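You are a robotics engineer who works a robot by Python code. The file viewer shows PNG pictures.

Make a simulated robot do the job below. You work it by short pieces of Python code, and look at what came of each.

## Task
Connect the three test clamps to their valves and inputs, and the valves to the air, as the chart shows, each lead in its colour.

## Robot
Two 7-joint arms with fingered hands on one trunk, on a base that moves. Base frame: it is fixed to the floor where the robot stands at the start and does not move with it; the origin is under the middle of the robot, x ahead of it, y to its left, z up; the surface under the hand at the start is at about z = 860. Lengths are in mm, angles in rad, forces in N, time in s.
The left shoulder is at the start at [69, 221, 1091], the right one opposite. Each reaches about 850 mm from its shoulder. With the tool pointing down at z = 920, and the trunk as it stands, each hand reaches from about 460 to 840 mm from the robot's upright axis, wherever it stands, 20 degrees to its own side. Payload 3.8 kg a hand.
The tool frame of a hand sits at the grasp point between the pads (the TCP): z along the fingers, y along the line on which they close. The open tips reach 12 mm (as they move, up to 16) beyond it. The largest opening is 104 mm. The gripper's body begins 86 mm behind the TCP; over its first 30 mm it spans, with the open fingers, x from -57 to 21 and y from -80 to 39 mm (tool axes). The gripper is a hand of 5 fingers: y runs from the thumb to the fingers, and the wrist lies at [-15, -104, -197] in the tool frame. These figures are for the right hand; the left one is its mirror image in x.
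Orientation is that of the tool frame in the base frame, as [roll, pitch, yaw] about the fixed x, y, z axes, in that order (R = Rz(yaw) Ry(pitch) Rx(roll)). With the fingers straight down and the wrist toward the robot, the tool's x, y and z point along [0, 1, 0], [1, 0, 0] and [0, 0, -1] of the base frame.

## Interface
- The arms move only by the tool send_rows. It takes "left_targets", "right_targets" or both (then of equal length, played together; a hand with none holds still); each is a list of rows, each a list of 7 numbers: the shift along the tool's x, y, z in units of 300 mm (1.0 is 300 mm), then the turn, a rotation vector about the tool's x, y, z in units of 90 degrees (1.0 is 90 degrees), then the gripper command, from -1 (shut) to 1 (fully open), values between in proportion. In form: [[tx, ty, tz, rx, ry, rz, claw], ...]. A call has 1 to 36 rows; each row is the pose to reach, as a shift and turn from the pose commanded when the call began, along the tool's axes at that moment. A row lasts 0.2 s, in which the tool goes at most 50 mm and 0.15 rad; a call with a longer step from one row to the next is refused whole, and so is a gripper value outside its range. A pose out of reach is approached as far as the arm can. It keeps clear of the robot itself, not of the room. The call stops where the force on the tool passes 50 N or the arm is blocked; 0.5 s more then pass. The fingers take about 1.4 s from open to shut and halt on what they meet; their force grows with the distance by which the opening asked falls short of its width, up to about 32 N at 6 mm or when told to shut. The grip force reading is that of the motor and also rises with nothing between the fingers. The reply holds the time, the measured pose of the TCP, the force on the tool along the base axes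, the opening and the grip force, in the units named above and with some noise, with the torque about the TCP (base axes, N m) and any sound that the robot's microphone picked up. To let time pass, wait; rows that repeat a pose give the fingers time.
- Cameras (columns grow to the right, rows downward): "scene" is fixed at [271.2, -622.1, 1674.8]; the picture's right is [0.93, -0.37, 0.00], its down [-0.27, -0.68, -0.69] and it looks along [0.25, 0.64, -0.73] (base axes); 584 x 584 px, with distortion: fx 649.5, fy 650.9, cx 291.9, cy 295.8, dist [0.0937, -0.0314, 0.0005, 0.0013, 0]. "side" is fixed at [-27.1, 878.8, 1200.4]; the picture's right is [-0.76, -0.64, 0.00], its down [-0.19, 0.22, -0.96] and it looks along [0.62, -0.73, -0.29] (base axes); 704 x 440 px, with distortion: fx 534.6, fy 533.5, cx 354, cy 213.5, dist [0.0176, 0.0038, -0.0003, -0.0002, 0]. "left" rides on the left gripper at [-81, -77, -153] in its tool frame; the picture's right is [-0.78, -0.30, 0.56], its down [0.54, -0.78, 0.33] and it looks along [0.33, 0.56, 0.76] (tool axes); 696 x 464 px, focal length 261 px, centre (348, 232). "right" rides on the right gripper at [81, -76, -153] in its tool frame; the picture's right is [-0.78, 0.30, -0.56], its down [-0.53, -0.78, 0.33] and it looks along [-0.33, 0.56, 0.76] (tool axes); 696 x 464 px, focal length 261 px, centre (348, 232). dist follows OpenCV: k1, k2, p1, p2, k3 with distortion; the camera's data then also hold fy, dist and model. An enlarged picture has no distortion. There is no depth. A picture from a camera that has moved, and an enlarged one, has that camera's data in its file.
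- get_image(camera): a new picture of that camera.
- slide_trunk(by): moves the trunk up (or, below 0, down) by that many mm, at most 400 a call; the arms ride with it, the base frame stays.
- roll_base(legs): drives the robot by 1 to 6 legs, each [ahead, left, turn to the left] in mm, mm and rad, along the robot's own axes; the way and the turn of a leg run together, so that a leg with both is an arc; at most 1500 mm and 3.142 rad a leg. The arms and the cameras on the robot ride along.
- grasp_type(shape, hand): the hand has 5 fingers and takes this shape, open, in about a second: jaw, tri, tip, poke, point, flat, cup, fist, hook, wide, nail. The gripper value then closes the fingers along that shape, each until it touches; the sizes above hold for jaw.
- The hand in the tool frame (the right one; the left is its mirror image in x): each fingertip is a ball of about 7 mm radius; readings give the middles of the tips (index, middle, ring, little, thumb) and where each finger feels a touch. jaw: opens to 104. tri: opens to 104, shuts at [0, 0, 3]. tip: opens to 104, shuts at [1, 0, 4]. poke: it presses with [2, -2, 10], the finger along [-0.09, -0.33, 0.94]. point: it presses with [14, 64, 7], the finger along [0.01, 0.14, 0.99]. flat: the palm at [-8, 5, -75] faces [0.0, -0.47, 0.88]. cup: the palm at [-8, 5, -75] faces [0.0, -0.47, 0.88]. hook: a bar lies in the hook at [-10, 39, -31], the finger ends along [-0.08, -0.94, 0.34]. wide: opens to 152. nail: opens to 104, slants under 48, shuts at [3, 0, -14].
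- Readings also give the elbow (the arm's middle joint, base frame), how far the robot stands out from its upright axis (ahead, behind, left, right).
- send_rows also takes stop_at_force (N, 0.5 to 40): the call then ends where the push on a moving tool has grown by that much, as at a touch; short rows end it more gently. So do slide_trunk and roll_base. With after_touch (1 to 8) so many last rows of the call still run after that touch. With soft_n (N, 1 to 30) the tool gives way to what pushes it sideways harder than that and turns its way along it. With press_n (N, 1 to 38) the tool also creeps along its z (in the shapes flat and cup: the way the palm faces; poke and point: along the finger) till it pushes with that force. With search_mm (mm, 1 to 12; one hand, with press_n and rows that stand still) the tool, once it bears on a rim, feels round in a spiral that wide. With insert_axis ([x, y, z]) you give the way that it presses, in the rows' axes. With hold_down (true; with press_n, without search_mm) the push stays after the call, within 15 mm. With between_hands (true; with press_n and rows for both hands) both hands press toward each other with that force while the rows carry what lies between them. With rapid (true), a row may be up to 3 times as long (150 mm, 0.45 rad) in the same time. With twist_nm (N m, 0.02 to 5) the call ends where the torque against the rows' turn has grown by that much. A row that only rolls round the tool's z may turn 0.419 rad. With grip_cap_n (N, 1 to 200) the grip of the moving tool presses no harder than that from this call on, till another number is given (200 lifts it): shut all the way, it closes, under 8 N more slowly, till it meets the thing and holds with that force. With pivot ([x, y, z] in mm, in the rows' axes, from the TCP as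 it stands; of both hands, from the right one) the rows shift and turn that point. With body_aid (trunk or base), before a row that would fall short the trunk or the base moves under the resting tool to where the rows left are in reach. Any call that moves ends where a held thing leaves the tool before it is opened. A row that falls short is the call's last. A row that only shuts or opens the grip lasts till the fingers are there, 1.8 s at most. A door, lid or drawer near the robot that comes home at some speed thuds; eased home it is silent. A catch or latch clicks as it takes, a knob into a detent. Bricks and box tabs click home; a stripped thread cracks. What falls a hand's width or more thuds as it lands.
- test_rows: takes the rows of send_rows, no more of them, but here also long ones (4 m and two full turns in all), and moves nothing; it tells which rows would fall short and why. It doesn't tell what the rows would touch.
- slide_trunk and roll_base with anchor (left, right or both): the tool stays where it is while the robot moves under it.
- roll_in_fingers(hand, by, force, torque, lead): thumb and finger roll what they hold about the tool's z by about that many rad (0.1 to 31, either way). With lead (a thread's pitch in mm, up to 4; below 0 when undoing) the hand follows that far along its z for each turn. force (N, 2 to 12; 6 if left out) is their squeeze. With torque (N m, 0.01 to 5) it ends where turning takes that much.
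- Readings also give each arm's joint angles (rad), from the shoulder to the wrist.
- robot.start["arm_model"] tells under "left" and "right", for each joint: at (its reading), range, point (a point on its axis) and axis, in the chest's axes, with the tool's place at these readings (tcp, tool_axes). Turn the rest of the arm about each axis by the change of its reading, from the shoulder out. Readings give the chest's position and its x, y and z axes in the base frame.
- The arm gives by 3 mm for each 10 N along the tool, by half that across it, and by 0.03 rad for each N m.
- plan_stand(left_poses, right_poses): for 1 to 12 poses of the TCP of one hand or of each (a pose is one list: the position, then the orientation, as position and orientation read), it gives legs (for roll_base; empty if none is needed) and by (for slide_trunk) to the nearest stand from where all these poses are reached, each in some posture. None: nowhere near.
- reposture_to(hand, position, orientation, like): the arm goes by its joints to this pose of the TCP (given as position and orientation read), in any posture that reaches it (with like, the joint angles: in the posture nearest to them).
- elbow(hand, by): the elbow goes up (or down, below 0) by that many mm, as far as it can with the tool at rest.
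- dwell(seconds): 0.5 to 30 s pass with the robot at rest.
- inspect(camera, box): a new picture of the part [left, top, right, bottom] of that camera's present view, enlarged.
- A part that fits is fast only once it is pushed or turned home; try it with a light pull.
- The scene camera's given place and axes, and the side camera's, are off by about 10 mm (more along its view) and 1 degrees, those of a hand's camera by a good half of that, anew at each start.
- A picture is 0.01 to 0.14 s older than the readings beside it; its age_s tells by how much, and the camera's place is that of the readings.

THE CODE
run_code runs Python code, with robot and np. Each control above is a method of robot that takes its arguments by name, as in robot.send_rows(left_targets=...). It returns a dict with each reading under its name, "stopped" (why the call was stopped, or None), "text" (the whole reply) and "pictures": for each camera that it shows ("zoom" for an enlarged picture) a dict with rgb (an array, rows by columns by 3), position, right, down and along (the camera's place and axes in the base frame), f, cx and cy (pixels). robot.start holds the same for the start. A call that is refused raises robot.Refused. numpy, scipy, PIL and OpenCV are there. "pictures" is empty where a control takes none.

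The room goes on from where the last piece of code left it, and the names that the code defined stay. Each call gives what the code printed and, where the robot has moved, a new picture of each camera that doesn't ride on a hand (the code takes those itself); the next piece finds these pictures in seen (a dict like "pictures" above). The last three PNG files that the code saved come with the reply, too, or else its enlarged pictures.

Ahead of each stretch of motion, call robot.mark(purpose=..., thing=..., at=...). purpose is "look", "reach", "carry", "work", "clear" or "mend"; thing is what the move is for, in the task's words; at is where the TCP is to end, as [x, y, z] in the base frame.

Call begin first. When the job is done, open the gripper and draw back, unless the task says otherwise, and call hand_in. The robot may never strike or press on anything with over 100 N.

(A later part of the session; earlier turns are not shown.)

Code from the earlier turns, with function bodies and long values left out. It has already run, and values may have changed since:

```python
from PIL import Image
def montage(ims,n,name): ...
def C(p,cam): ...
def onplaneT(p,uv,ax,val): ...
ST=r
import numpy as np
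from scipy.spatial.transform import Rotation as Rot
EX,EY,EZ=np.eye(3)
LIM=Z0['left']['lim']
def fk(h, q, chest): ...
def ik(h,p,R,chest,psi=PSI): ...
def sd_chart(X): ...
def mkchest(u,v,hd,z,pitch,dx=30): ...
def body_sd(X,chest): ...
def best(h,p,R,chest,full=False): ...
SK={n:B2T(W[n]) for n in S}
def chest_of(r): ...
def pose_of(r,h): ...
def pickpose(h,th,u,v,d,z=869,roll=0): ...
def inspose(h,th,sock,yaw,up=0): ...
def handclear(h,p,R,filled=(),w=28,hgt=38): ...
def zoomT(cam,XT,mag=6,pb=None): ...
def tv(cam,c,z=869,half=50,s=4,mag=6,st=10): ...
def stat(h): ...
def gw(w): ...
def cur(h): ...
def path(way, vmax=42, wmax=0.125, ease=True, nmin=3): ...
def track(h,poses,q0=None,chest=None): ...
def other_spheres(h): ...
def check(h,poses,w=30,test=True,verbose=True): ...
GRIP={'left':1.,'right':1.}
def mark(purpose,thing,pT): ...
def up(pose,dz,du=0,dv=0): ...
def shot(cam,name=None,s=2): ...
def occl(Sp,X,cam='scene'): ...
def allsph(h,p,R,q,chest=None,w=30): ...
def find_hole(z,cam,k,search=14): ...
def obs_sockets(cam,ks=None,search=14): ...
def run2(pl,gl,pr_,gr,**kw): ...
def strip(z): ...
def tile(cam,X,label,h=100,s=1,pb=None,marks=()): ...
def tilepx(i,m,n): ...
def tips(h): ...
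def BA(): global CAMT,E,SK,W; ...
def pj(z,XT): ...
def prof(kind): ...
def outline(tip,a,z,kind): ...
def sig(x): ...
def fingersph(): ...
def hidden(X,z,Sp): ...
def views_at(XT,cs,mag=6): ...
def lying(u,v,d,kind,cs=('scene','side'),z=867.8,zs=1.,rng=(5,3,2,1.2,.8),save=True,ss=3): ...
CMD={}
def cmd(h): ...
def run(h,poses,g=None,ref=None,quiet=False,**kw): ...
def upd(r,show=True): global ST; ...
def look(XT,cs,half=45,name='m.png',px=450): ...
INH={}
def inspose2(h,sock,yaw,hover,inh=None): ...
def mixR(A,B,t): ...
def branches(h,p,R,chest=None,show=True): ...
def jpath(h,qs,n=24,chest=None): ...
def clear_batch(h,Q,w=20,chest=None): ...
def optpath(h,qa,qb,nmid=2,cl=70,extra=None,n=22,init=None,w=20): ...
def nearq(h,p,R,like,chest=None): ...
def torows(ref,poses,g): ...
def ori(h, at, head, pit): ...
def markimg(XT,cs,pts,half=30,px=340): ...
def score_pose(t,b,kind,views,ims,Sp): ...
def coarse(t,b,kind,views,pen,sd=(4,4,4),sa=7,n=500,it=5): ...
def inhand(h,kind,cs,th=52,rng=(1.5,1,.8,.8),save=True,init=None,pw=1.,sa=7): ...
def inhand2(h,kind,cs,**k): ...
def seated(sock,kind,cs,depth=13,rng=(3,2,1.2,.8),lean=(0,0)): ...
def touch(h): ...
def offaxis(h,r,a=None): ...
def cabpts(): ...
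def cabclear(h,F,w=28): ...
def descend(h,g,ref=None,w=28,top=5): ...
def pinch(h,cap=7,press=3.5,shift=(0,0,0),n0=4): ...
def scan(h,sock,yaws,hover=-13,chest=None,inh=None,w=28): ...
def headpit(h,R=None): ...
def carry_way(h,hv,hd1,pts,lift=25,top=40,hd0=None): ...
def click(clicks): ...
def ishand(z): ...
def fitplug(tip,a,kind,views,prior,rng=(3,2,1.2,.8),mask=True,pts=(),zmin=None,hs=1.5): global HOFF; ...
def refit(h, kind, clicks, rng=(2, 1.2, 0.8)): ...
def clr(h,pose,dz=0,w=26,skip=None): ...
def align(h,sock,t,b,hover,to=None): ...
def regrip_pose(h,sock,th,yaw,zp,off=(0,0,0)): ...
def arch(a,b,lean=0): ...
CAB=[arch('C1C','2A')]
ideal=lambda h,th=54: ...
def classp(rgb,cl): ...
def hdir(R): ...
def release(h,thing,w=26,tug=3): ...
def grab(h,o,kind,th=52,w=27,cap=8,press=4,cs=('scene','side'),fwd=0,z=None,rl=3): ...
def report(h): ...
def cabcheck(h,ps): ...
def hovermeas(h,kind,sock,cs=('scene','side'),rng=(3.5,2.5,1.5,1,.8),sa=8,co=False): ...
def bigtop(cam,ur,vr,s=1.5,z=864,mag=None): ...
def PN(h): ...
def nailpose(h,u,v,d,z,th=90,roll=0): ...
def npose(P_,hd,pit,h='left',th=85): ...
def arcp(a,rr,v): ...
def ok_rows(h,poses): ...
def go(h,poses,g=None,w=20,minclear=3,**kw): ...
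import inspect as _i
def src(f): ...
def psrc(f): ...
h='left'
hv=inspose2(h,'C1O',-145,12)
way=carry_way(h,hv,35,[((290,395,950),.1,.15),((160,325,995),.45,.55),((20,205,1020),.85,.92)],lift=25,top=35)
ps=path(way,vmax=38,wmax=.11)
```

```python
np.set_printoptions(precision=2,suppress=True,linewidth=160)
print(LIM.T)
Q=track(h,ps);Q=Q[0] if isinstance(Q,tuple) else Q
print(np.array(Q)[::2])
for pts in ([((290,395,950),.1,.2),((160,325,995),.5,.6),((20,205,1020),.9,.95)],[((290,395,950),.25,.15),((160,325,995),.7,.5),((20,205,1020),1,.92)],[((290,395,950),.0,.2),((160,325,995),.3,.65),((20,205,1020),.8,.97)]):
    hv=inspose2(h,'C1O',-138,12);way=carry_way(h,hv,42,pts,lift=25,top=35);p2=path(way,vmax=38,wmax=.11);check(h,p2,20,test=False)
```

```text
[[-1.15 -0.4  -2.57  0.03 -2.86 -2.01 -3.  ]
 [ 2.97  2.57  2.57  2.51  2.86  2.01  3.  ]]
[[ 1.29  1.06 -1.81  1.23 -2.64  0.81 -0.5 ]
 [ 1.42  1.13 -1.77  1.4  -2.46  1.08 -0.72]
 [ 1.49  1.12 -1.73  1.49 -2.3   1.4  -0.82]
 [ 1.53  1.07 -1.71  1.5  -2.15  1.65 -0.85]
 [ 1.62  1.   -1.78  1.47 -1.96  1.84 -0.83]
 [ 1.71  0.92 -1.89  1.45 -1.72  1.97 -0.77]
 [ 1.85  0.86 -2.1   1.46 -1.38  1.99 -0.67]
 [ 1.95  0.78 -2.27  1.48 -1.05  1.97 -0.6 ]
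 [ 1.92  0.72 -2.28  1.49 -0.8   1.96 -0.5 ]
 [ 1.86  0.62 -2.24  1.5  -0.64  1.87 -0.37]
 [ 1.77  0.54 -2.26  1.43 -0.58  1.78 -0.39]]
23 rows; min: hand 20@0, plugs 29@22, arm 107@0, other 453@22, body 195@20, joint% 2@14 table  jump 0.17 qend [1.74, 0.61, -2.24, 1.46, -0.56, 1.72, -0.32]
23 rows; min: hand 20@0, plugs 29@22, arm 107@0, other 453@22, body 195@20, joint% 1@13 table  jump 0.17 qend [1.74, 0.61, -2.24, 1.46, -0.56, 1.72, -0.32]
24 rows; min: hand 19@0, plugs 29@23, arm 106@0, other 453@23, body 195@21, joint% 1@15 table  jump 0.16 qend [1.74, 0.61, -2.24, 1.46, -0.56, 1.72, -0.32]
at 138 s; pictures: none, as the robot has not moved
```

```python
hv=inspose2(h,'C1O',-138,13)
way=carry_way(h,hv,42,[((285,392,950),.08,.1),((160,322,995),.35,.4),((20,200,1015),.85,.85)],lift=28,top=35);ps=path(way,vmax=40,wmax=.12)
print(len(ps));cabcheck(h,ps)
mark('carry','black lead to CLAMP 1 OPEN',hv[0])
r=go(h,ps,g=-1,grip_cap_n=16);offaxis(h,r)
t,b=hovermeas(h,'black','C1O',co=True)
```

```text
21
   cable clear min 26@18
21 rows; min: hand 20@0, plugs 29@20, arm 107@0, other 453@20, body 195@18, joint% 4@10 table  jump 0.19 qend [1.74, 0.61, -2.24, 1.46, -0.56, 1.72, -0.32]
t 142.7 stopped: None
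  > left_touch: [[0.5, 7.3, 5.7], -, -, -, [4.1, -7.8, 3.2]]
left pinch [-27.58  97.67 963.82] w 6.6 gf 7.0 F [-0.3  0.9  0.7] q [1.62, 0.68, -2.03, 1.47, -0.68, 1.8, -0.23] m 0.21 elbow [ -25.24  352.51 1243.8 ] armclear 118
   err [-2.1   1.35 -0.1 ] [-0.31  0.78 -0.65]
   contact angles (+ outward) [29.  9.] tips [-1.3 10.9  3.9] [  4.3 -13.5   2.7] gap 25.1
in hand: theta 51.9 skew -10.5 pinch from tip 34.7 lateral 0.0 outward 5.2
tip-socket [-4.01 -6.96 11.21] lean [ 6.51 -6.25] edges [27, 29, 17] sd [0.1  0.23 0.14 0.32 0.39] [array([0.04, 1.12, 0.64])]
at 143 s; pictures: scene, side, m.png
```

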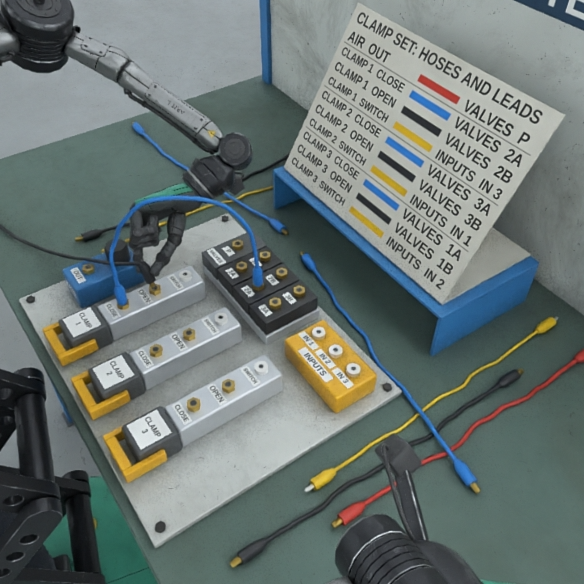

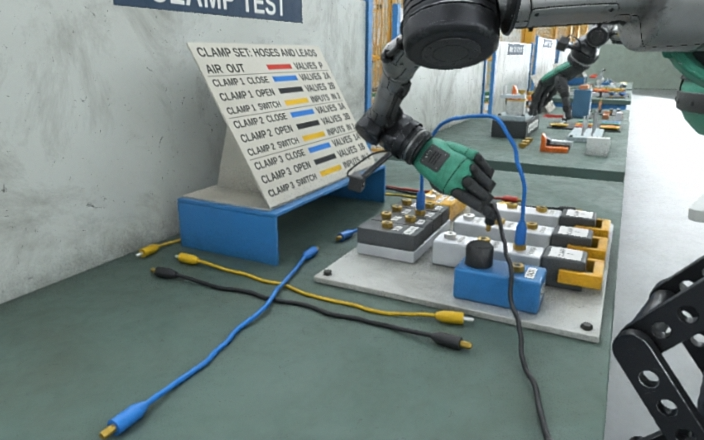

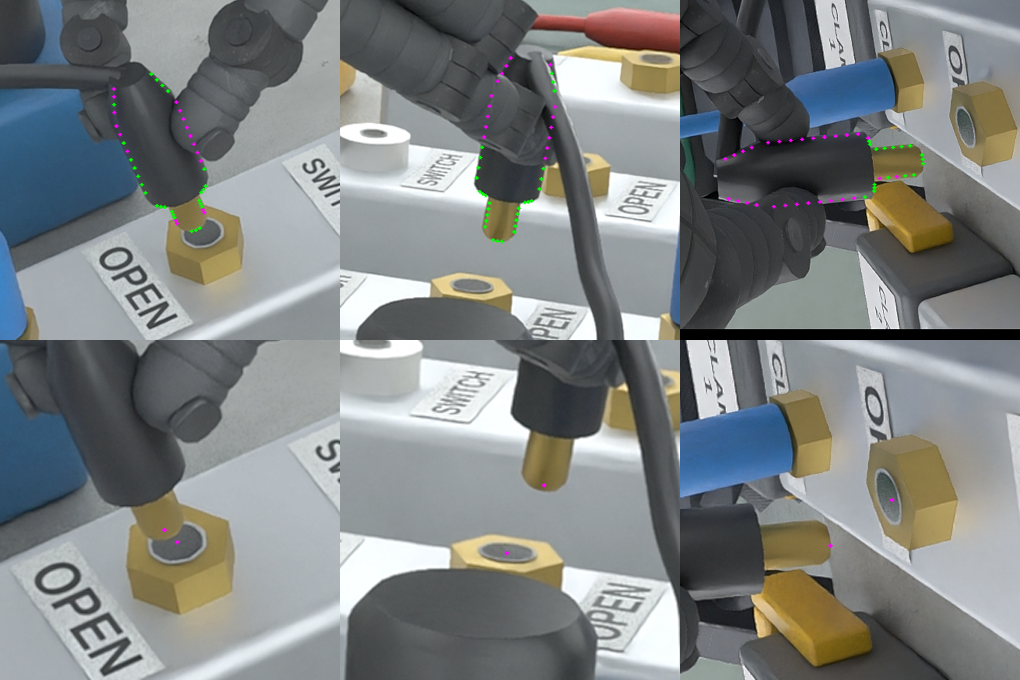

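```python
c=cur(h);a1=align(h,'C1O',t,b,4);mark('work','black lead to CLAMP 1 OPEN',a1[0]-[0,0,11])
ps=path([c,a1],vmax=8,wmax=.07,nmin=3)+[up(a1,-1)]+[up(a1,-d) for d in(4,7,10,12)]
r=run(h,ps,g=-1,ref=c,stop_at_force=4.5);offaxis(h,r)
look(SK['C1O']+[0,0,15],('scene','side','left'),35,px=380);
```

```text
t 145.4 stopped: stopped in row 10 (left hand): the force on the tool changed by as much as was asked; the commanded pose now lies on the row's line, as far along as the tool got
  > left_touch: [[1.0, 5.8, 5.9], -, -, -, [2.7, -8.2, 5.5]]
left pinch [-19.38 100.08 946.57] w 4.7 gf 12.0 F [ 0.17 -0.56 -2.  ] q [1.54, 0.56, -2.05, 1.27, -0.64, 1.92, -0.22] m 0.09 elbow [ -18.17  319.08 1222.6 ] armclear 83
   err [ 0.38 -0.91  1.47] [ 0.16 -0.37  0.13]
   contact angles (+ outward) [24. 19.] tips [-0.8 10.   4.4] [  3.3 -12.5   3.5] gap 22.9
at 145 s; pictures: scene, side, m.png
```

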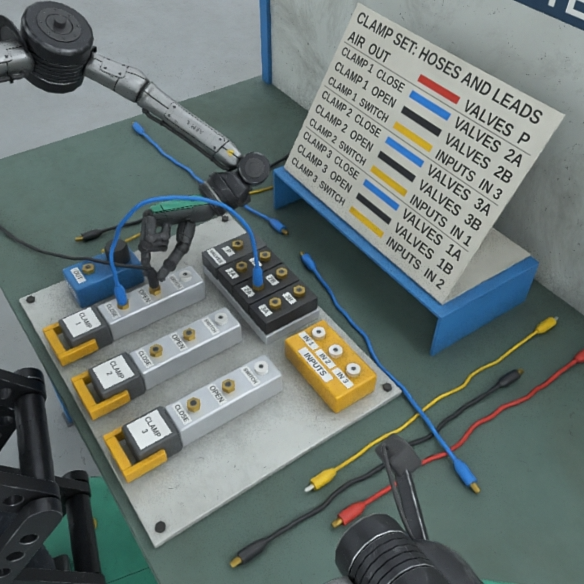

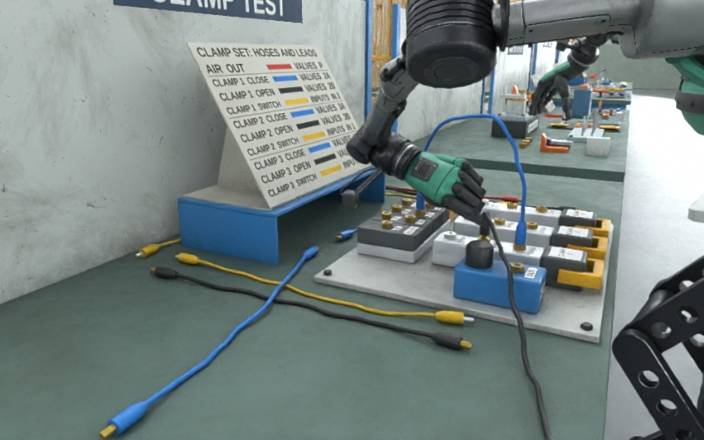

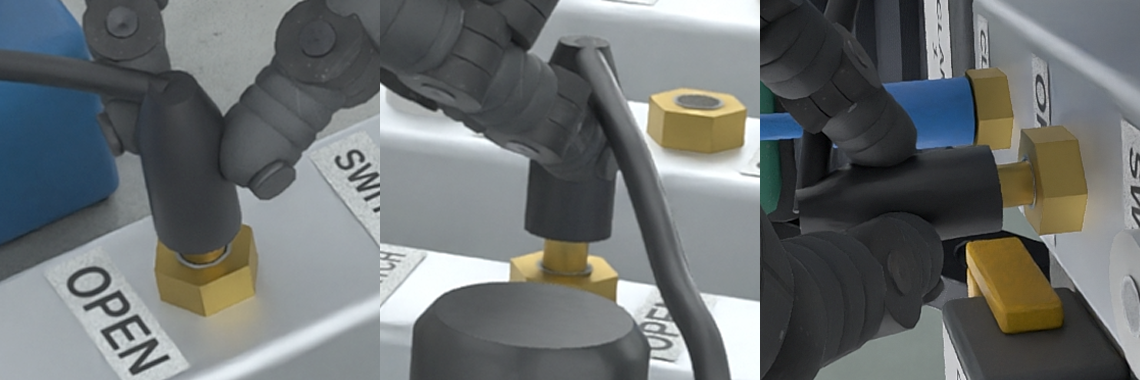

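```python
t,b,tl=seated('C1O','black',('scene','side','left'),6.3)
A=robot.get_image(camera='left')['pictures']['left']['rgb'];B=robot.get_image(camera='right')['pictures']['right']['rgb']
montage([A,B],2,'a.png')
for px in[(548,439),(530,380),(520,320),(510,290)]:print(px,[onplaneT(C(seen['side'],'side'),px,2,z).round() for z in(863,885,910)])
for px in[(0,225),(30,245),(80,260)]:print(px,[onplaneT(C(seen['scene'],'scene'),px,2,z).round() for z in(863,885,910,940)])
```

```text
C1O depth 6.2 lean [-0.46  1.51] edges [25, 23, 17] sd [0.11 0.25 0.19 0.31 0.45]
(548, 439) [array([-174.,  458.,  863.]), array([-176.,  487.,  885.]), array([-178.,  520.,  910.])]
(530, 380) [array([-144.,  371.,  863.]), array([-148.,  405.,  885.]), array([-152.,  445.,  910.])]
(520, 320) [array([-110.,  237.,  863.]), array([-115.,  280.,  885.]), array([-122.,  329.,  910.])]
(510, 290) [array([-79., 147., 863.]), array([-87., 197., 885.]), array([-96., 253., 910.])]
(0, 225) [array([-169.,  463.,  863.]), array([-172.,  433.,  885.]), array([-175.,  399.,  910.]), array([-178.,  358.,  940.])]
(30, 245) [array([-143.,  377.,  863.]), array([-146.,  350.,  885.]), array([-150.,  318.,  910.]), array([-154.,  281.,  940.])]
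(80, 260) [array([-84., 289., 863.]), array([-89., 264., 885.]), array([-94., 235., 910.]), array([-101.,  201.,  940.])]
at 145 s; pictures: a.png
```

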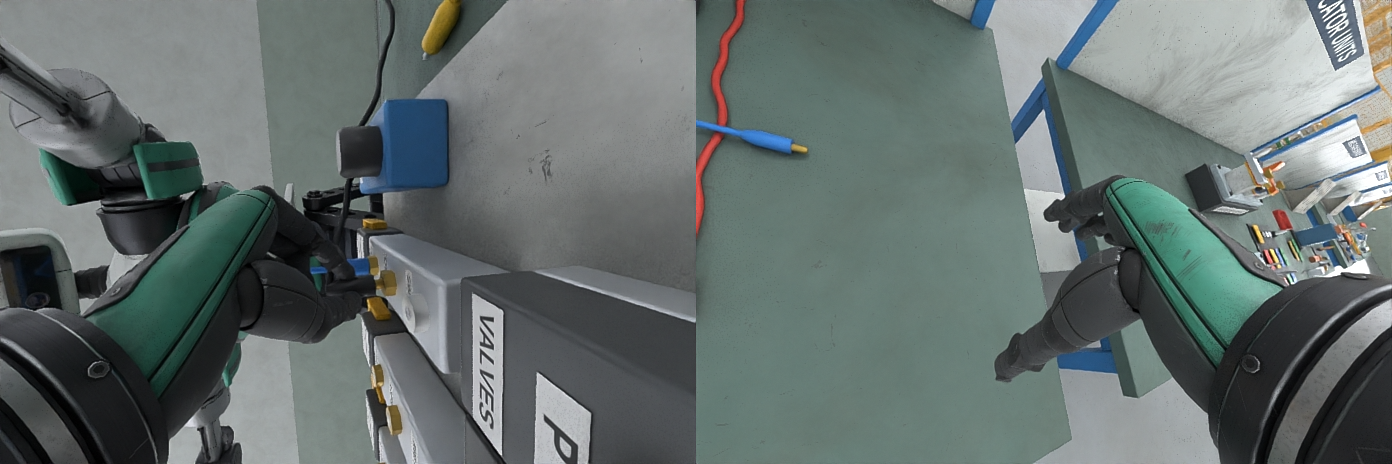

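```python
c=cur(h)
for th_,yw in((54,-138),(52,-135),(54,-130)):
    g=regrip_pose(h,'C1O',th_,yw,25);print(g[0]-c[0],np.degrees(Rot.from_matrix(g[1]@c[1].T).as_rotvec()));clr(h,g,0,27,'C1O');clr(h,g,-9,15,'C1O');branches(h,*g)
clr(h,c,0,15,'C1O');print(c[0]+c[1]@[-81,-77,-153])
f=np.array(ST[h+'_fingertips']);print(f)
```

```text
[-5.45 -2.46 -2.26] [-9.39 -5.12 -0.23]
clear env 26 knob [ -4.  35. -48.] | nuts 28 [ -2. -20. -20.] | plugs 29 [-0. 20.  4.]
clear env 22 knob [ -4.  33. -48.] | nuts 22 [ -3. -20. -36.] | plugs 31 [-0. 14.  4.]
   q6+1 0.28 [1.69, 0.6, -2.23, 1.41, -0.56, 1.73, -0.41] elbow [ -19.4   332.44 1254.65]
   q6-1 0.27 [1.69, 0.6, -2.23, 1.41, 2.58, -1.73, 2.73] elbow [ -19.4   332.44 1254.65]
[-5.65 -2.46 -2.17] [-7.88 -6.81  2.58]
clear env 28 knob [ -4.  35. -48.] | nuts 29 [ -2. -20. -20.] | plugs 28 [-0. 20.  4.]
clear env 22 knob [ -4.  33. -48.] | nuts 23 [ -3. -20. -36.] | plugs 31 [-0. 14.  4.]
   q6+1 0.32 [1.72, 0.63, -2.25, 1.45, -0.56, 1.68, -0.35] elbow [ -21.93  340.55 1260.08]
   q6-1 0.23 [1.76, 0.6, -2.32, 1.45, 2.63, -1.66, 2.75] elbow [ -20.08  333.06 1270.25]
[-5.86 -2.35 -2.26] [-9.02 -5.77  7.75]
clear env 26 knob [ -4.  35. -48.] | nuts 28 [ -2. -20. -20.] | plugs 26 [-0. 20.  4.]
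clear env 20 knob [ -5.  32. -64.] | nuts 24 [ -3. -20. -36.] | plugs 29 [-0. 14.  4.]
   q6+1 0.34 [1.66, 0.7, -2.18, 1.47, -0.56, 1.67, -0.31] elbow [ -28.79  359.87 1247.89]
   q6-1 0.21 [1.71, 0.67, -2.26, 1.47, 2.63, -1.64, 2.79] elbow [ -26.18  353.05 1258.53]
clear env 35 knob [ -3.  34. -33.] | nuts 27 [ -2. -15. -20.] | plugs 37 [-0. 14.  4.]
[163.65 156.5  966.41]
[[ -0.8  10.    4.4]
 [  8.7  -1.4 -59.7]
 [ 25.5  -4.1 -66.2]
 [ 37.8  -6.1 -69.9]
 [  3.3 -12.5   3.5]]
at 145 s; pictures: none, as the robot has not moved
```

```python
c=cur(h);g=regrip_pose(h,'C1O',54,-135,25.5);mark('work','black lead to CLAMP 1 OPEN',g[0])
ps=[c]+path([c,g],vmax=8,wmax=.08,nmin=3)+[g,g]
r=run(h,ps,g=[gw(27)]*(len(ps)-1)+[-1],ref=c,grip_cap_n=18)
INH[h]=ideal(h,54);offaxis(h,r)
t,b,tl=seated('C1O','black',('scene','side','left'),6.3);montage(tl,3,'m.png')
```

```text
t 149.1 stopped: None
  > left_mean force: [-0.01, 0.78, 0.1]
  > left_touch: [[-0.2, 6.6, 4.3], -, -, -, [0.0, -9.3, 4.5]]
  > right_mean force: [0.09, 0.09, -0.11]
left pinch [-23.61  98.33 946.49] w 5.0 gf 18.2 F [0.19 1.19 0.1 ] q [1.55, 0.7, -2.01, 1.42, -0.68, 1.78, -0.29] m 0.23 elbow [ -29.13  354.7  1229.4 ] armclear 95
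   err [1.07 1.15 1.56] [-0.13  0.4  -0.05]
   contact angles (+ outward) [ 9. 17.] tips [-0.8  9.6  4.3] [ -0.3 -14.2   2.5] gap 23.9
C1O depth 6.1 lean [3.28 3.77] edges [22, 16, 17] sd [0.14 0.28 0.2  0.34 0.58]
at 149 s; pictures: scene, side, m.png
```

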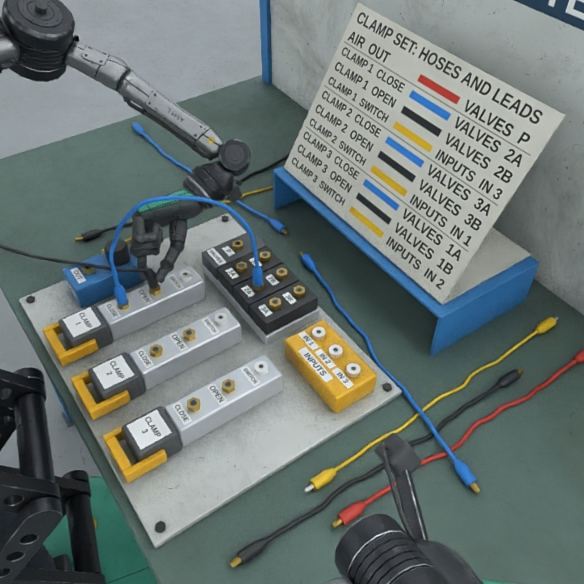

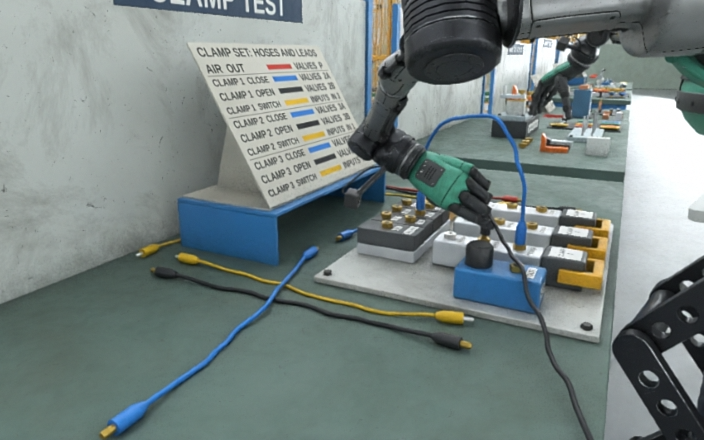

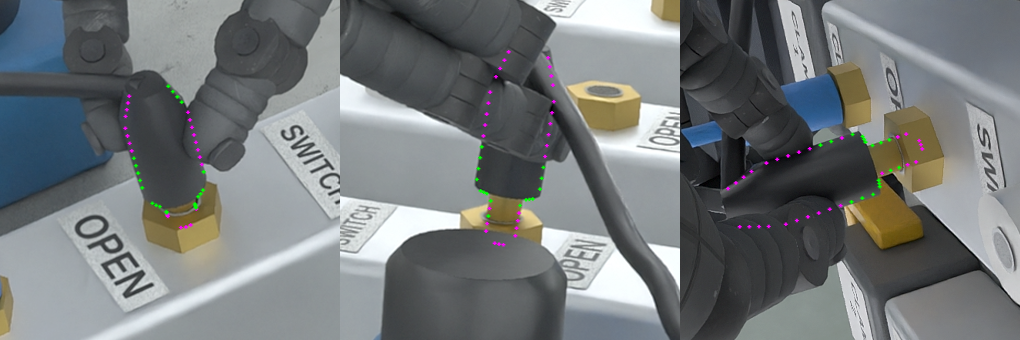

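```python
for px in[(588,439),(570,400),(550,350),(535,310)]:print(px,[onplaneT(C(seen['side'],'side'),px,2,z).round() for z in(863,885,910)])
for px in[(0,246),(30,254),(80,263)]:print(px,[onplaneT(C(seen['scene'],'scene'),px,2,z).round() for z in(863,885,910,940)])
A=robot.get_image(camera='left')['pictures']['left']['rgb'];Image.fromarray(A).resize((1392,928)).save('a.png')
look(SK['C1O']+[0,0,35],('scene','side','left'),55,px=450);
```

```text
(588, 439) [array([-206.,  441.,  863.]), array([-206.,  471.,  885.]), array([-205.,  506.,  910.])]
(570, 400) [array([-186.,  388.,  863.]), array([-187.,  421.,  885.]), array([-188.,  459.,  910.])]
(550, 350) [array([-155.,  297.,  863.]), array([-158.,  336.,  885.]), array([-161.,  381.,  910.])]
(535, 310) [array([-122.,  198.,  863.]), array([-127.,  244.,  885.]), array([-133.,  296.,  910.])]
(0, 246) [array([-188.,  404.,  863.]), array([-190.,  376.,  885.]), array([-192.,  344.,  910.]), array([-195.,  305.,  940.])]
(30, 254) [array([-151.,  354.,  863.]), array([-154.,  327.,  885.]), array([-157.,  296.,  910.]), array([-161.,  259.,  940.])]
(80, 263) [array([-87., 282., 863.]), array([-92., 257., 885.]), array([-97., 228., 910.]), array([-103.,  194.,  940.])]
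at 149 s; pictures: a.png, m.png
```

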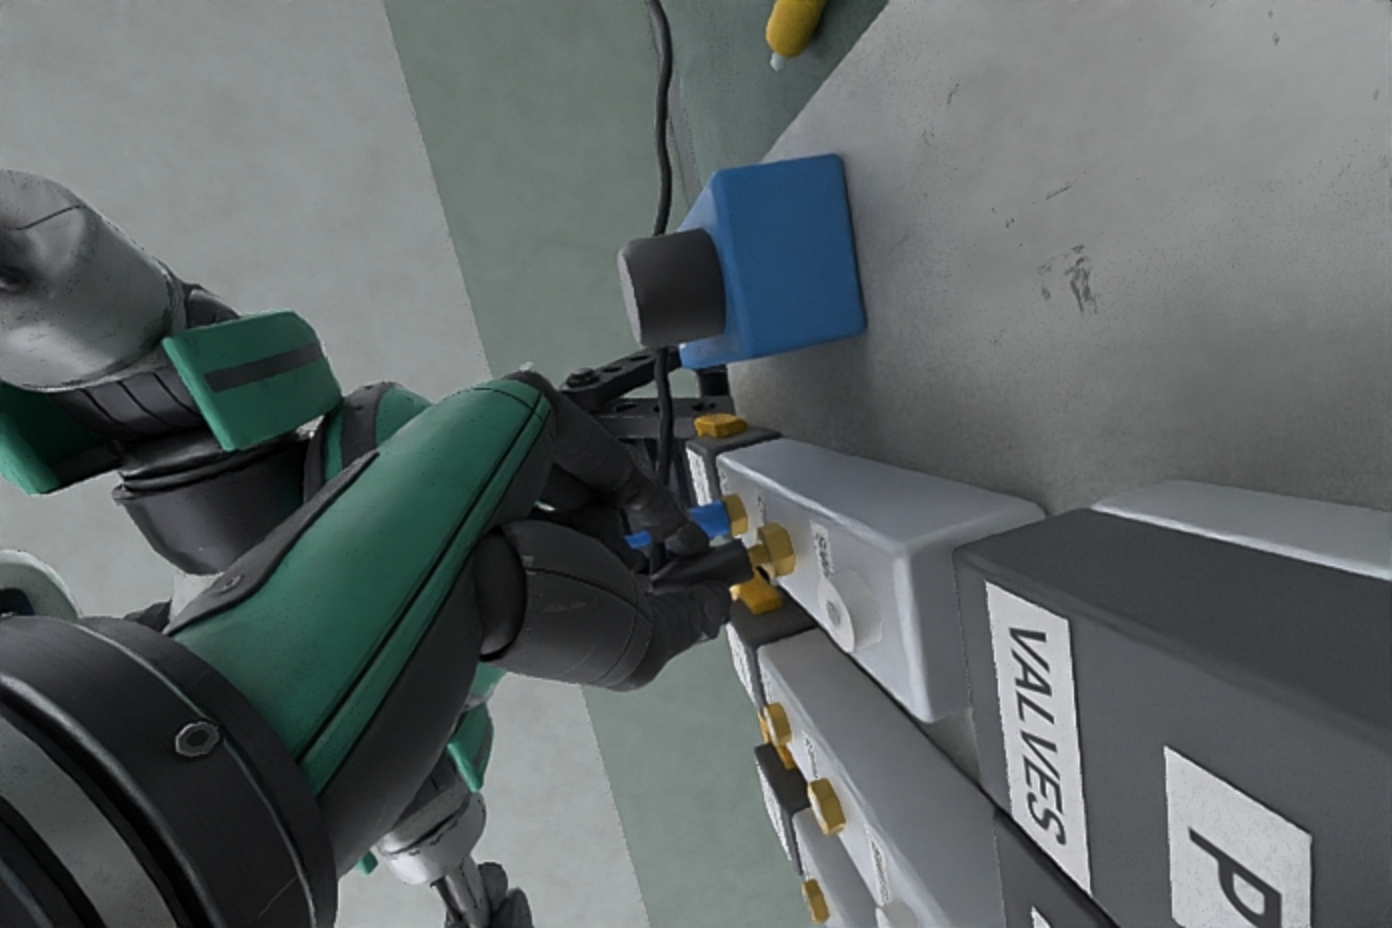

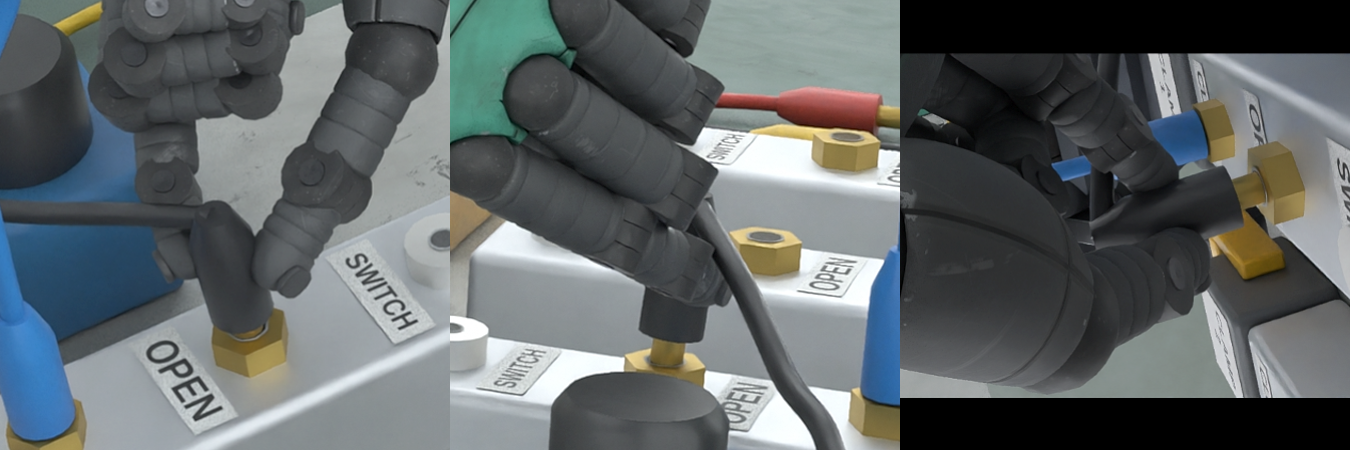

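```python
c=cur(h);g=regrip_pose(h,'C1O',54,-148,25);g=(g[0]+hdir(g[1])*2.2,g[1]);print(g[0]-c[0]);clr(h,g,-9,15,'C1O');branches(h,*g);mark('mend','black lead to CLAMP 1 OPEN',g[0])
ps=[c]+path([c,g],vmax=8,wmax=.09,nmin=3)+[g,g]
r=run(h,ps,g=[gw(24)]*(len(ps)-1)+[-1],ref=c,grip_cap_n=18)
offaxis(h,r)
t,b,tl=seated('C1O','black',('scene','side','left'),6.3);montage(tl,3,'m.png')
```

```text
[-2.3  -2.58 -2.06]
clear env 24 cl0 [ -2.  19. -13.] | nuts 21 [ -3. -20. -36.] | plugs 32 [-0. 14.  4.]
   q6+1 0.21 [1.71, 0.48, -2.29, 1.36, -0.59, 1.8, -0.52] elbow [ -12.33  300.15 1260.35]
   q6-1 0.21 [1.71, 0.48, -2.29, 1.36, 2.55, -1.8, 2.62] elbow [ -12.33  300.15 1260.35]
t 152.8 stopped: None
  > left_mean force: [-0.74, 0.28, 0.5]
  > left_touch: [[-4.5, 8.4, 2.9], -, -, -, [-1.9, -6.2, 0.9]]
  > right_mean force: [0.02, 0.08, 0.18]
left pinch [-27.95  95.52 943.27] w 11.8 gf 18.3 F [-2.19  1.15  2.5 ] q [1.55, 0.57, -2.01, 1.36, -0.77, 1.89, -0.4] m 0.12 elbow [ -20.13  322.85 1223.7 ] armclear 96
   err [-1.62 -0.79 -1.14] [-0.03  0.08 -0.11]
   contact angles (+ outward) [-18. -20.] tips [-4.1 11.8  3.7] [ -0.4 -11.4   2.5] gap 23.5
C1O depth 6.3 lean [ 1.14 -5.49] edges [20, 13, 15] sd [0.14 0.35 0.22 0.29 0.4 ]
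at 153 s; pictures: scene, side, m.png
```

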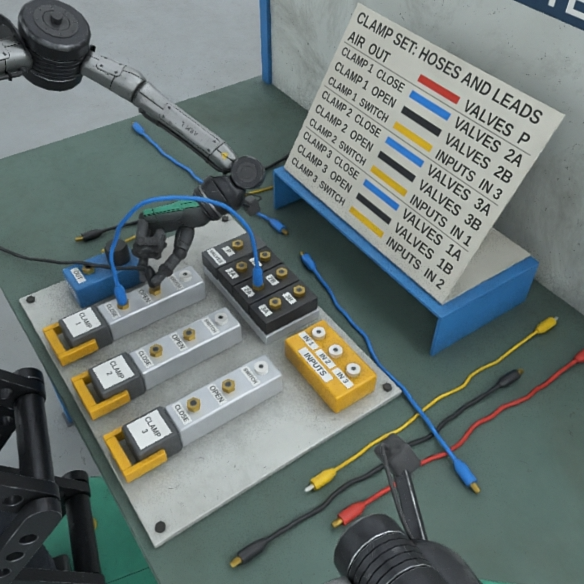

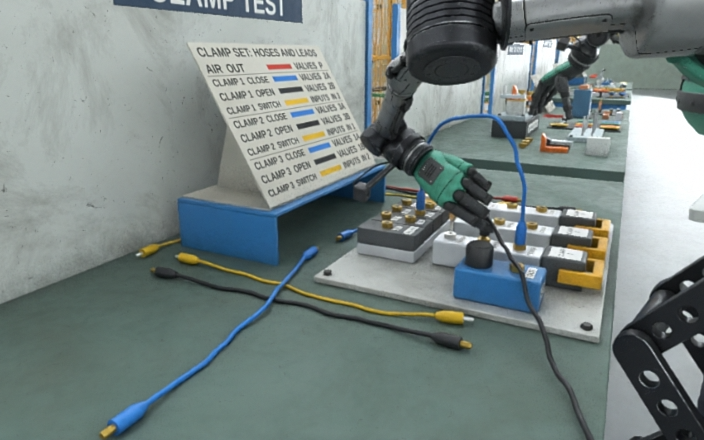

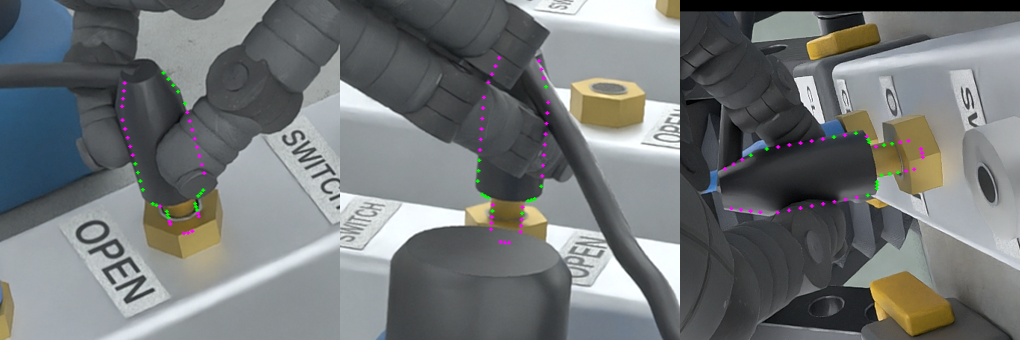

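```python
c=cur(h);sh=np.array([0.5,-2.7,0]);mark('work','black lead to CLAMP 1 OPEN',c[0]+sh-[0,0,7])
ps=[(c[0]+sh*.6,c[1]),(c[0]+sh-[0,0,1],c[1])]+[(c[0]+sh-[0,0,d],c[1]) for d in(4,7,10,13,16,18,19.5)]
r=run(h,ps,g=-1,ref=c,grip_cap_n=20,stop_at_force=22);offaxis(h,r)
t,b,tl=seated('C1O','black',('scene','side','left'),12);montage(tl,3,'m.png')
```

```text
t 154.9 stopped: None
  > left_touch: [[-2.8, 7.8, -4.2], [12.2, 5.6, -30.1], -, -, [2.3, -2.8, -9.0]]
left pinch [-32.32  89.89 929.89] w 8.5 gf 19.3 F [-11.47  -4.82  17.3 ] q [1.51, 0.55, -2.01, 1.32, -0.78, 1.87, -0.42] m 0.13 elbow [ -14.91  316.43 1215.9 ] armclear 83
   err [-4.86 -2.93  6.1 ] [-0.24  0.19 -0.14]
   contact angles (+ outward) [-65. -62.] tips [-1.3  7.6  2.7] [ 4.1 -4.   0.2] gap 13.0
C1O depth 8.5 lean [-6.09  1.66] edges [3, 6, 5] sd [0.47 0.3  0.28 1.24 1.22]
at 155 s; pictures: scene, side, m.png
```

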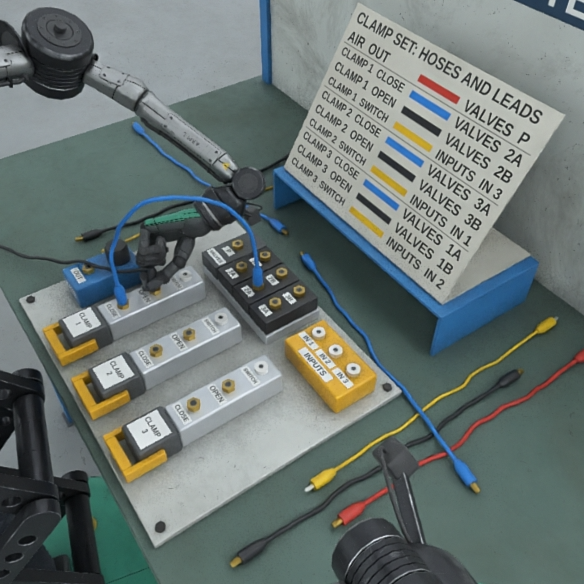

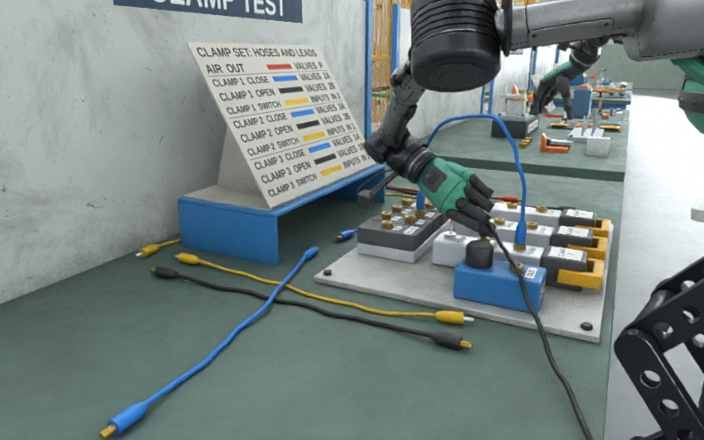

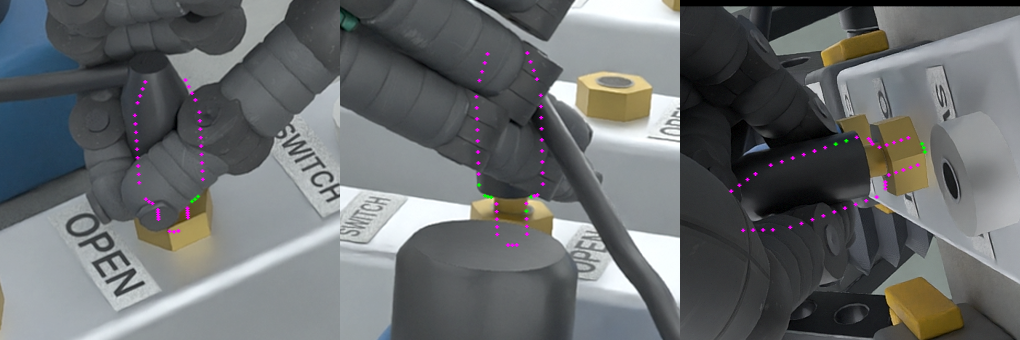

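```python
ref=ps[-1];g=regrip_pose(h,'C1O',54,-146,26.5);mark('mend','black lead to CLAMP 1 OPEN',g[0])
u1=(ref[0]+hdir(ref[1])*5+[0,0,9],ref[1])
ps=[u1,u1]+path([u1,g],vmax=7,wmax=.09,nmin=3)+[g]
r=run(h,ps,g=[-1]+[gw(26)]*(len(ps)-1),ref=ref)
t,b,tl=seated('C1O','black',('scene','side','left'),6.3)
def tipsW(h):
    p,R=cur(h);f=np.array(ST[h+'_fingertips']);return p+R@f[0],p+R@f[4]
def pinchoff(h,t,b):
    I,T=tipsW(h);m=(I+T)/2;cl=(I-T)/np.linalg.norm(I-T);n=np.cross(cl,EZ);n/=np.linalg.norm(n);n*=np.sign(n@hdir(cur(h)[1]))
    x=t+b*((m-t)@b);print('tips beyond the axis %.1f, toward index %.1f, from tip %.1f, tilt %.1f'%((m-x)@n,(m-x)@cl,-(m-t)@b,np.degrees(np.arcsin(cl[2]))));return m-x
pinchoff(h,t,b);I,T=tipsW(h)
montage(tl+markimg(SK['C1O']+[0,0,22],('scene','side','left'),[I,T,(I+T)/2],35),3,'m.png')
```

```text
t 157.4 stopped: None
left pinch [-24.59  98.73 945.86] w 26.5 gf 0.0 F [ 0.32 -0.39 -0.7 ] q [1.55, 0.6, -2.0, 1.36, -0.76, 1.88, -0.38] m 0.13 elbow [ -17.84  328.88 1223.8 ] armclear 98
   err [-0.11  1.31 -0.04] [-0.11 -0.18  0.12]
C1O depth 7.5 lean [ 0.39 -0.89] edges [27, 16, 21] sd [0.11 0.25 0.19 0.24 0.34]
tips beyond the axis -0.7, toward index 1.3, from tip 34.2, tilt -0.8
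at 159 s; pictures: scene, side, m.png
```

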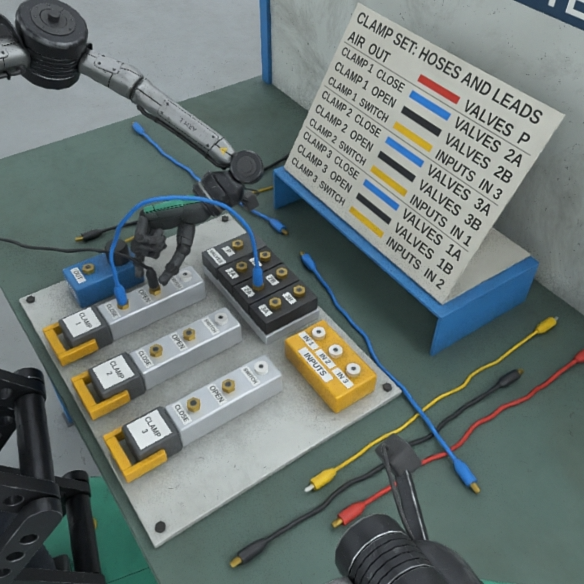

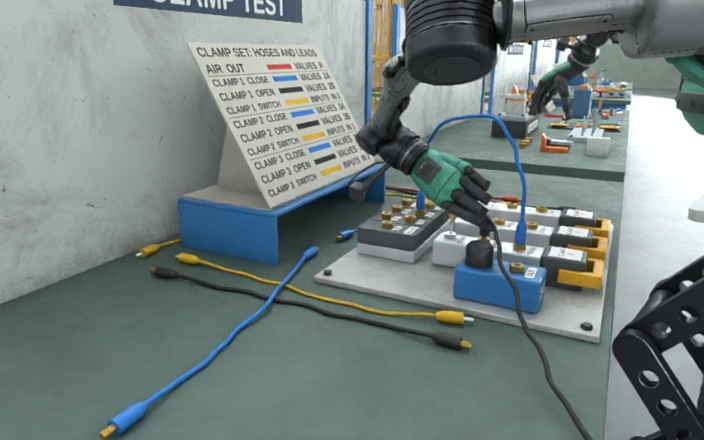

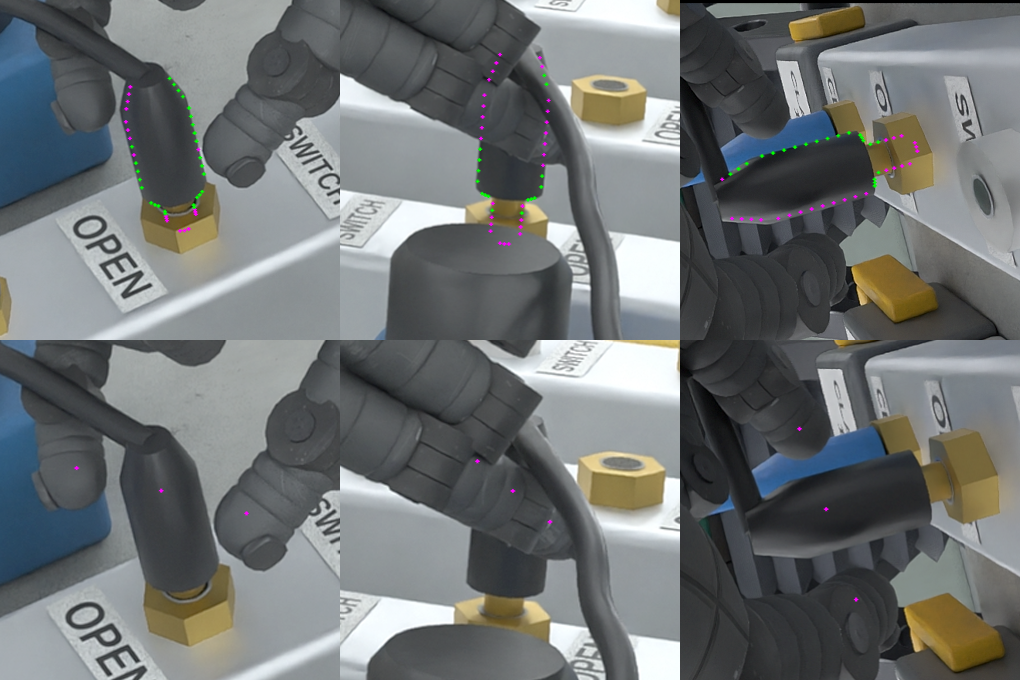

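```python
c=cur(h);I,T=tipsW(h);cl=(I-T)/np.linalg.norm(I-T);g=(c[0]+hdir(c[1])*.8-cl*1.4-[0,0,1],c[1]);mark('work','black lead to CLAMP 1 OPEN',g[0]-[0,0,6])
r=run(h,[g,g,g],g=[gw(26),gw(26),-1],ref=c,grip_cap_n=20);o=offaxis(h,r)
def push(h,depth=18,sh=(0,0,0),cap=21,stop=23):
    c=cur(h);sh=np.array(sh,float);ds=[d for d in(1.5,4.5,7.5,10.5,13.5,16,18,20,22) if d<depth]+[depth]
    ps=[(c[0]+sh*min(1,(i+1)/2)-[0,0,d],c[1]) for i,d in enumerate(ds)]
    r=run(h,ps,g=-1,ref=c,grip_cap_n=cap,stop_at_force=stop);offaxis(h,r);globals()['LASTREF']=ps[-1];return r
if o and abs(sum(o))<20:
    r=push(h,17)
t,b,tl=seated('C1O','black',('scene','side','left'),12 if 'snap' in r['text'] else 7.5);montage(tl,3,'m.png')
```

```text
t 160.4 stopped: None
  > left_mean force: [-0.38, 0.17, 0.32]
  > left_touch: [[-2.4, 7.9, 2.8], -, -, -, [0.5, -8.2, 2.3]]
  > right_mean force: [-0.1, -0.07, 0.1]
left pinch [-24.44  97.66 944.66] w 7.5 gf 17.7 F [-0.18  0.97  0.6 ] q [1.54, 0.6, -2.0, 1.36, -0.76, 1.88, -0.38] m 0.13 elbow [ -19.55  327.76 1225.  ] armclear 97
   err [ 0.01  0.53 -0.22] [0.06 0.04 0.08]
   contact angles (+ outward) [-19.  -6.] tips [-1.9 11.8  3.9] [  0.5 -13.2   3.2] gap 25.1
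C1O depth 7.2 lean [-1.99 -0.17] edges [19, 14, 13] sd [0.14 0.26 0.19 0.33 0.51]
at 161 s; pictures: scene, side, m.png
```

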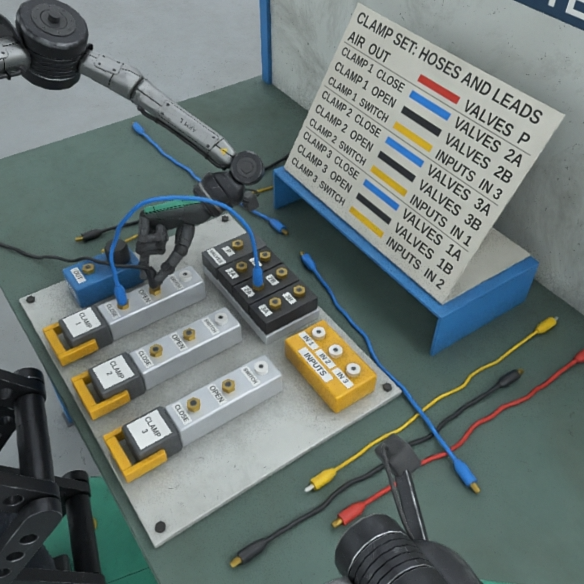

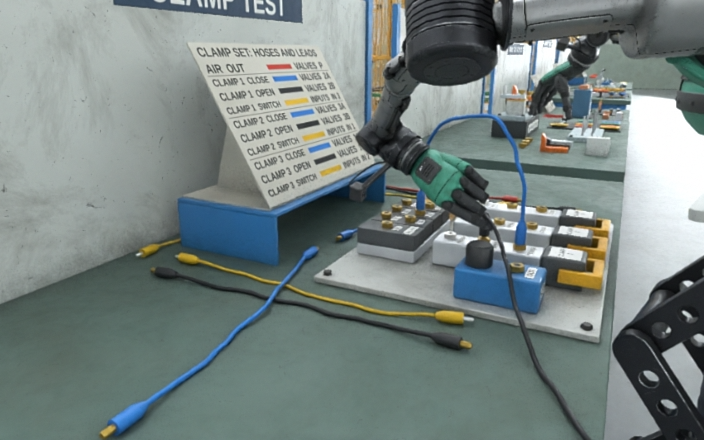

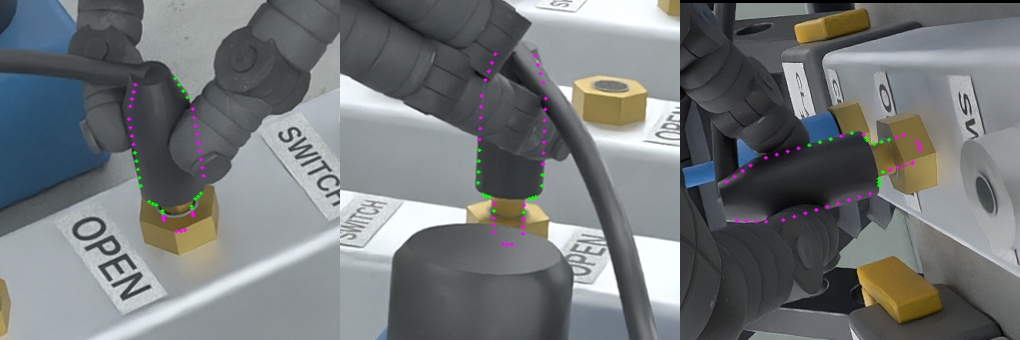

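```python
def push(h,depth=18,sh=(0,0,0),back=2,cap=21,stop=23):
    c=cur(h);sh=np.array(sh,float);ds=[d for d in(1.5,4.5,7.5,10.5,13.5,16,18,20,22) if d<depth]+[depth];n=hdir(c[1])
    ps=[(c[0]+sh*min(1,(i+1)/2)-n*back*min(1,d/10)-[0,0,d],c[1]) for i,d in enumerate(ds)]
    r=run(h,ps,g=-1,ref=c,grip_cap_n=cap,stop_at_force=stop);offaxis(h,r);globals()['LASTREF']=ps[-1];return r
r=push(h,17,-cl*1.0,back=2,cap=22)
t,b,tl=seated('C1O','black',('scene','side','left'),12.5 if 'snap' in r['text'] else 7.5);montage(tl,3,'m.png')
```

```text
t 162.9 stopped: None
  > left_touch: [[0.1, 10.2, 4.4], -, -, -, [6.1, -5.0, 1.1]]
left pinch [-23.04  96.29 935.78] w 6.1 gf 22.0 F [-4.59  0.61 20.3 ] q [1.54, 0.56, -2.03, 1.31, -0.75, 1.87, -0.42] m 0.13 elbow [ -19.32  320.29 1222.3 ] armclear 89
   err [-0.81 -1.68  8.09] [-0.02  0.4  -0.06]
   contact angles (+ outward) [-8. -4.] tips [-0.2 13.7  5. ] [ 6.5 -9.   1.4] gap 23.9
C1O depth 9.0 lean [ 1.5  -3.67] edges [17, 16, 17] sd [0.16 0.26 0.19 0.31 0.39]
at 163 s; pictures: scene, side, m.png
```

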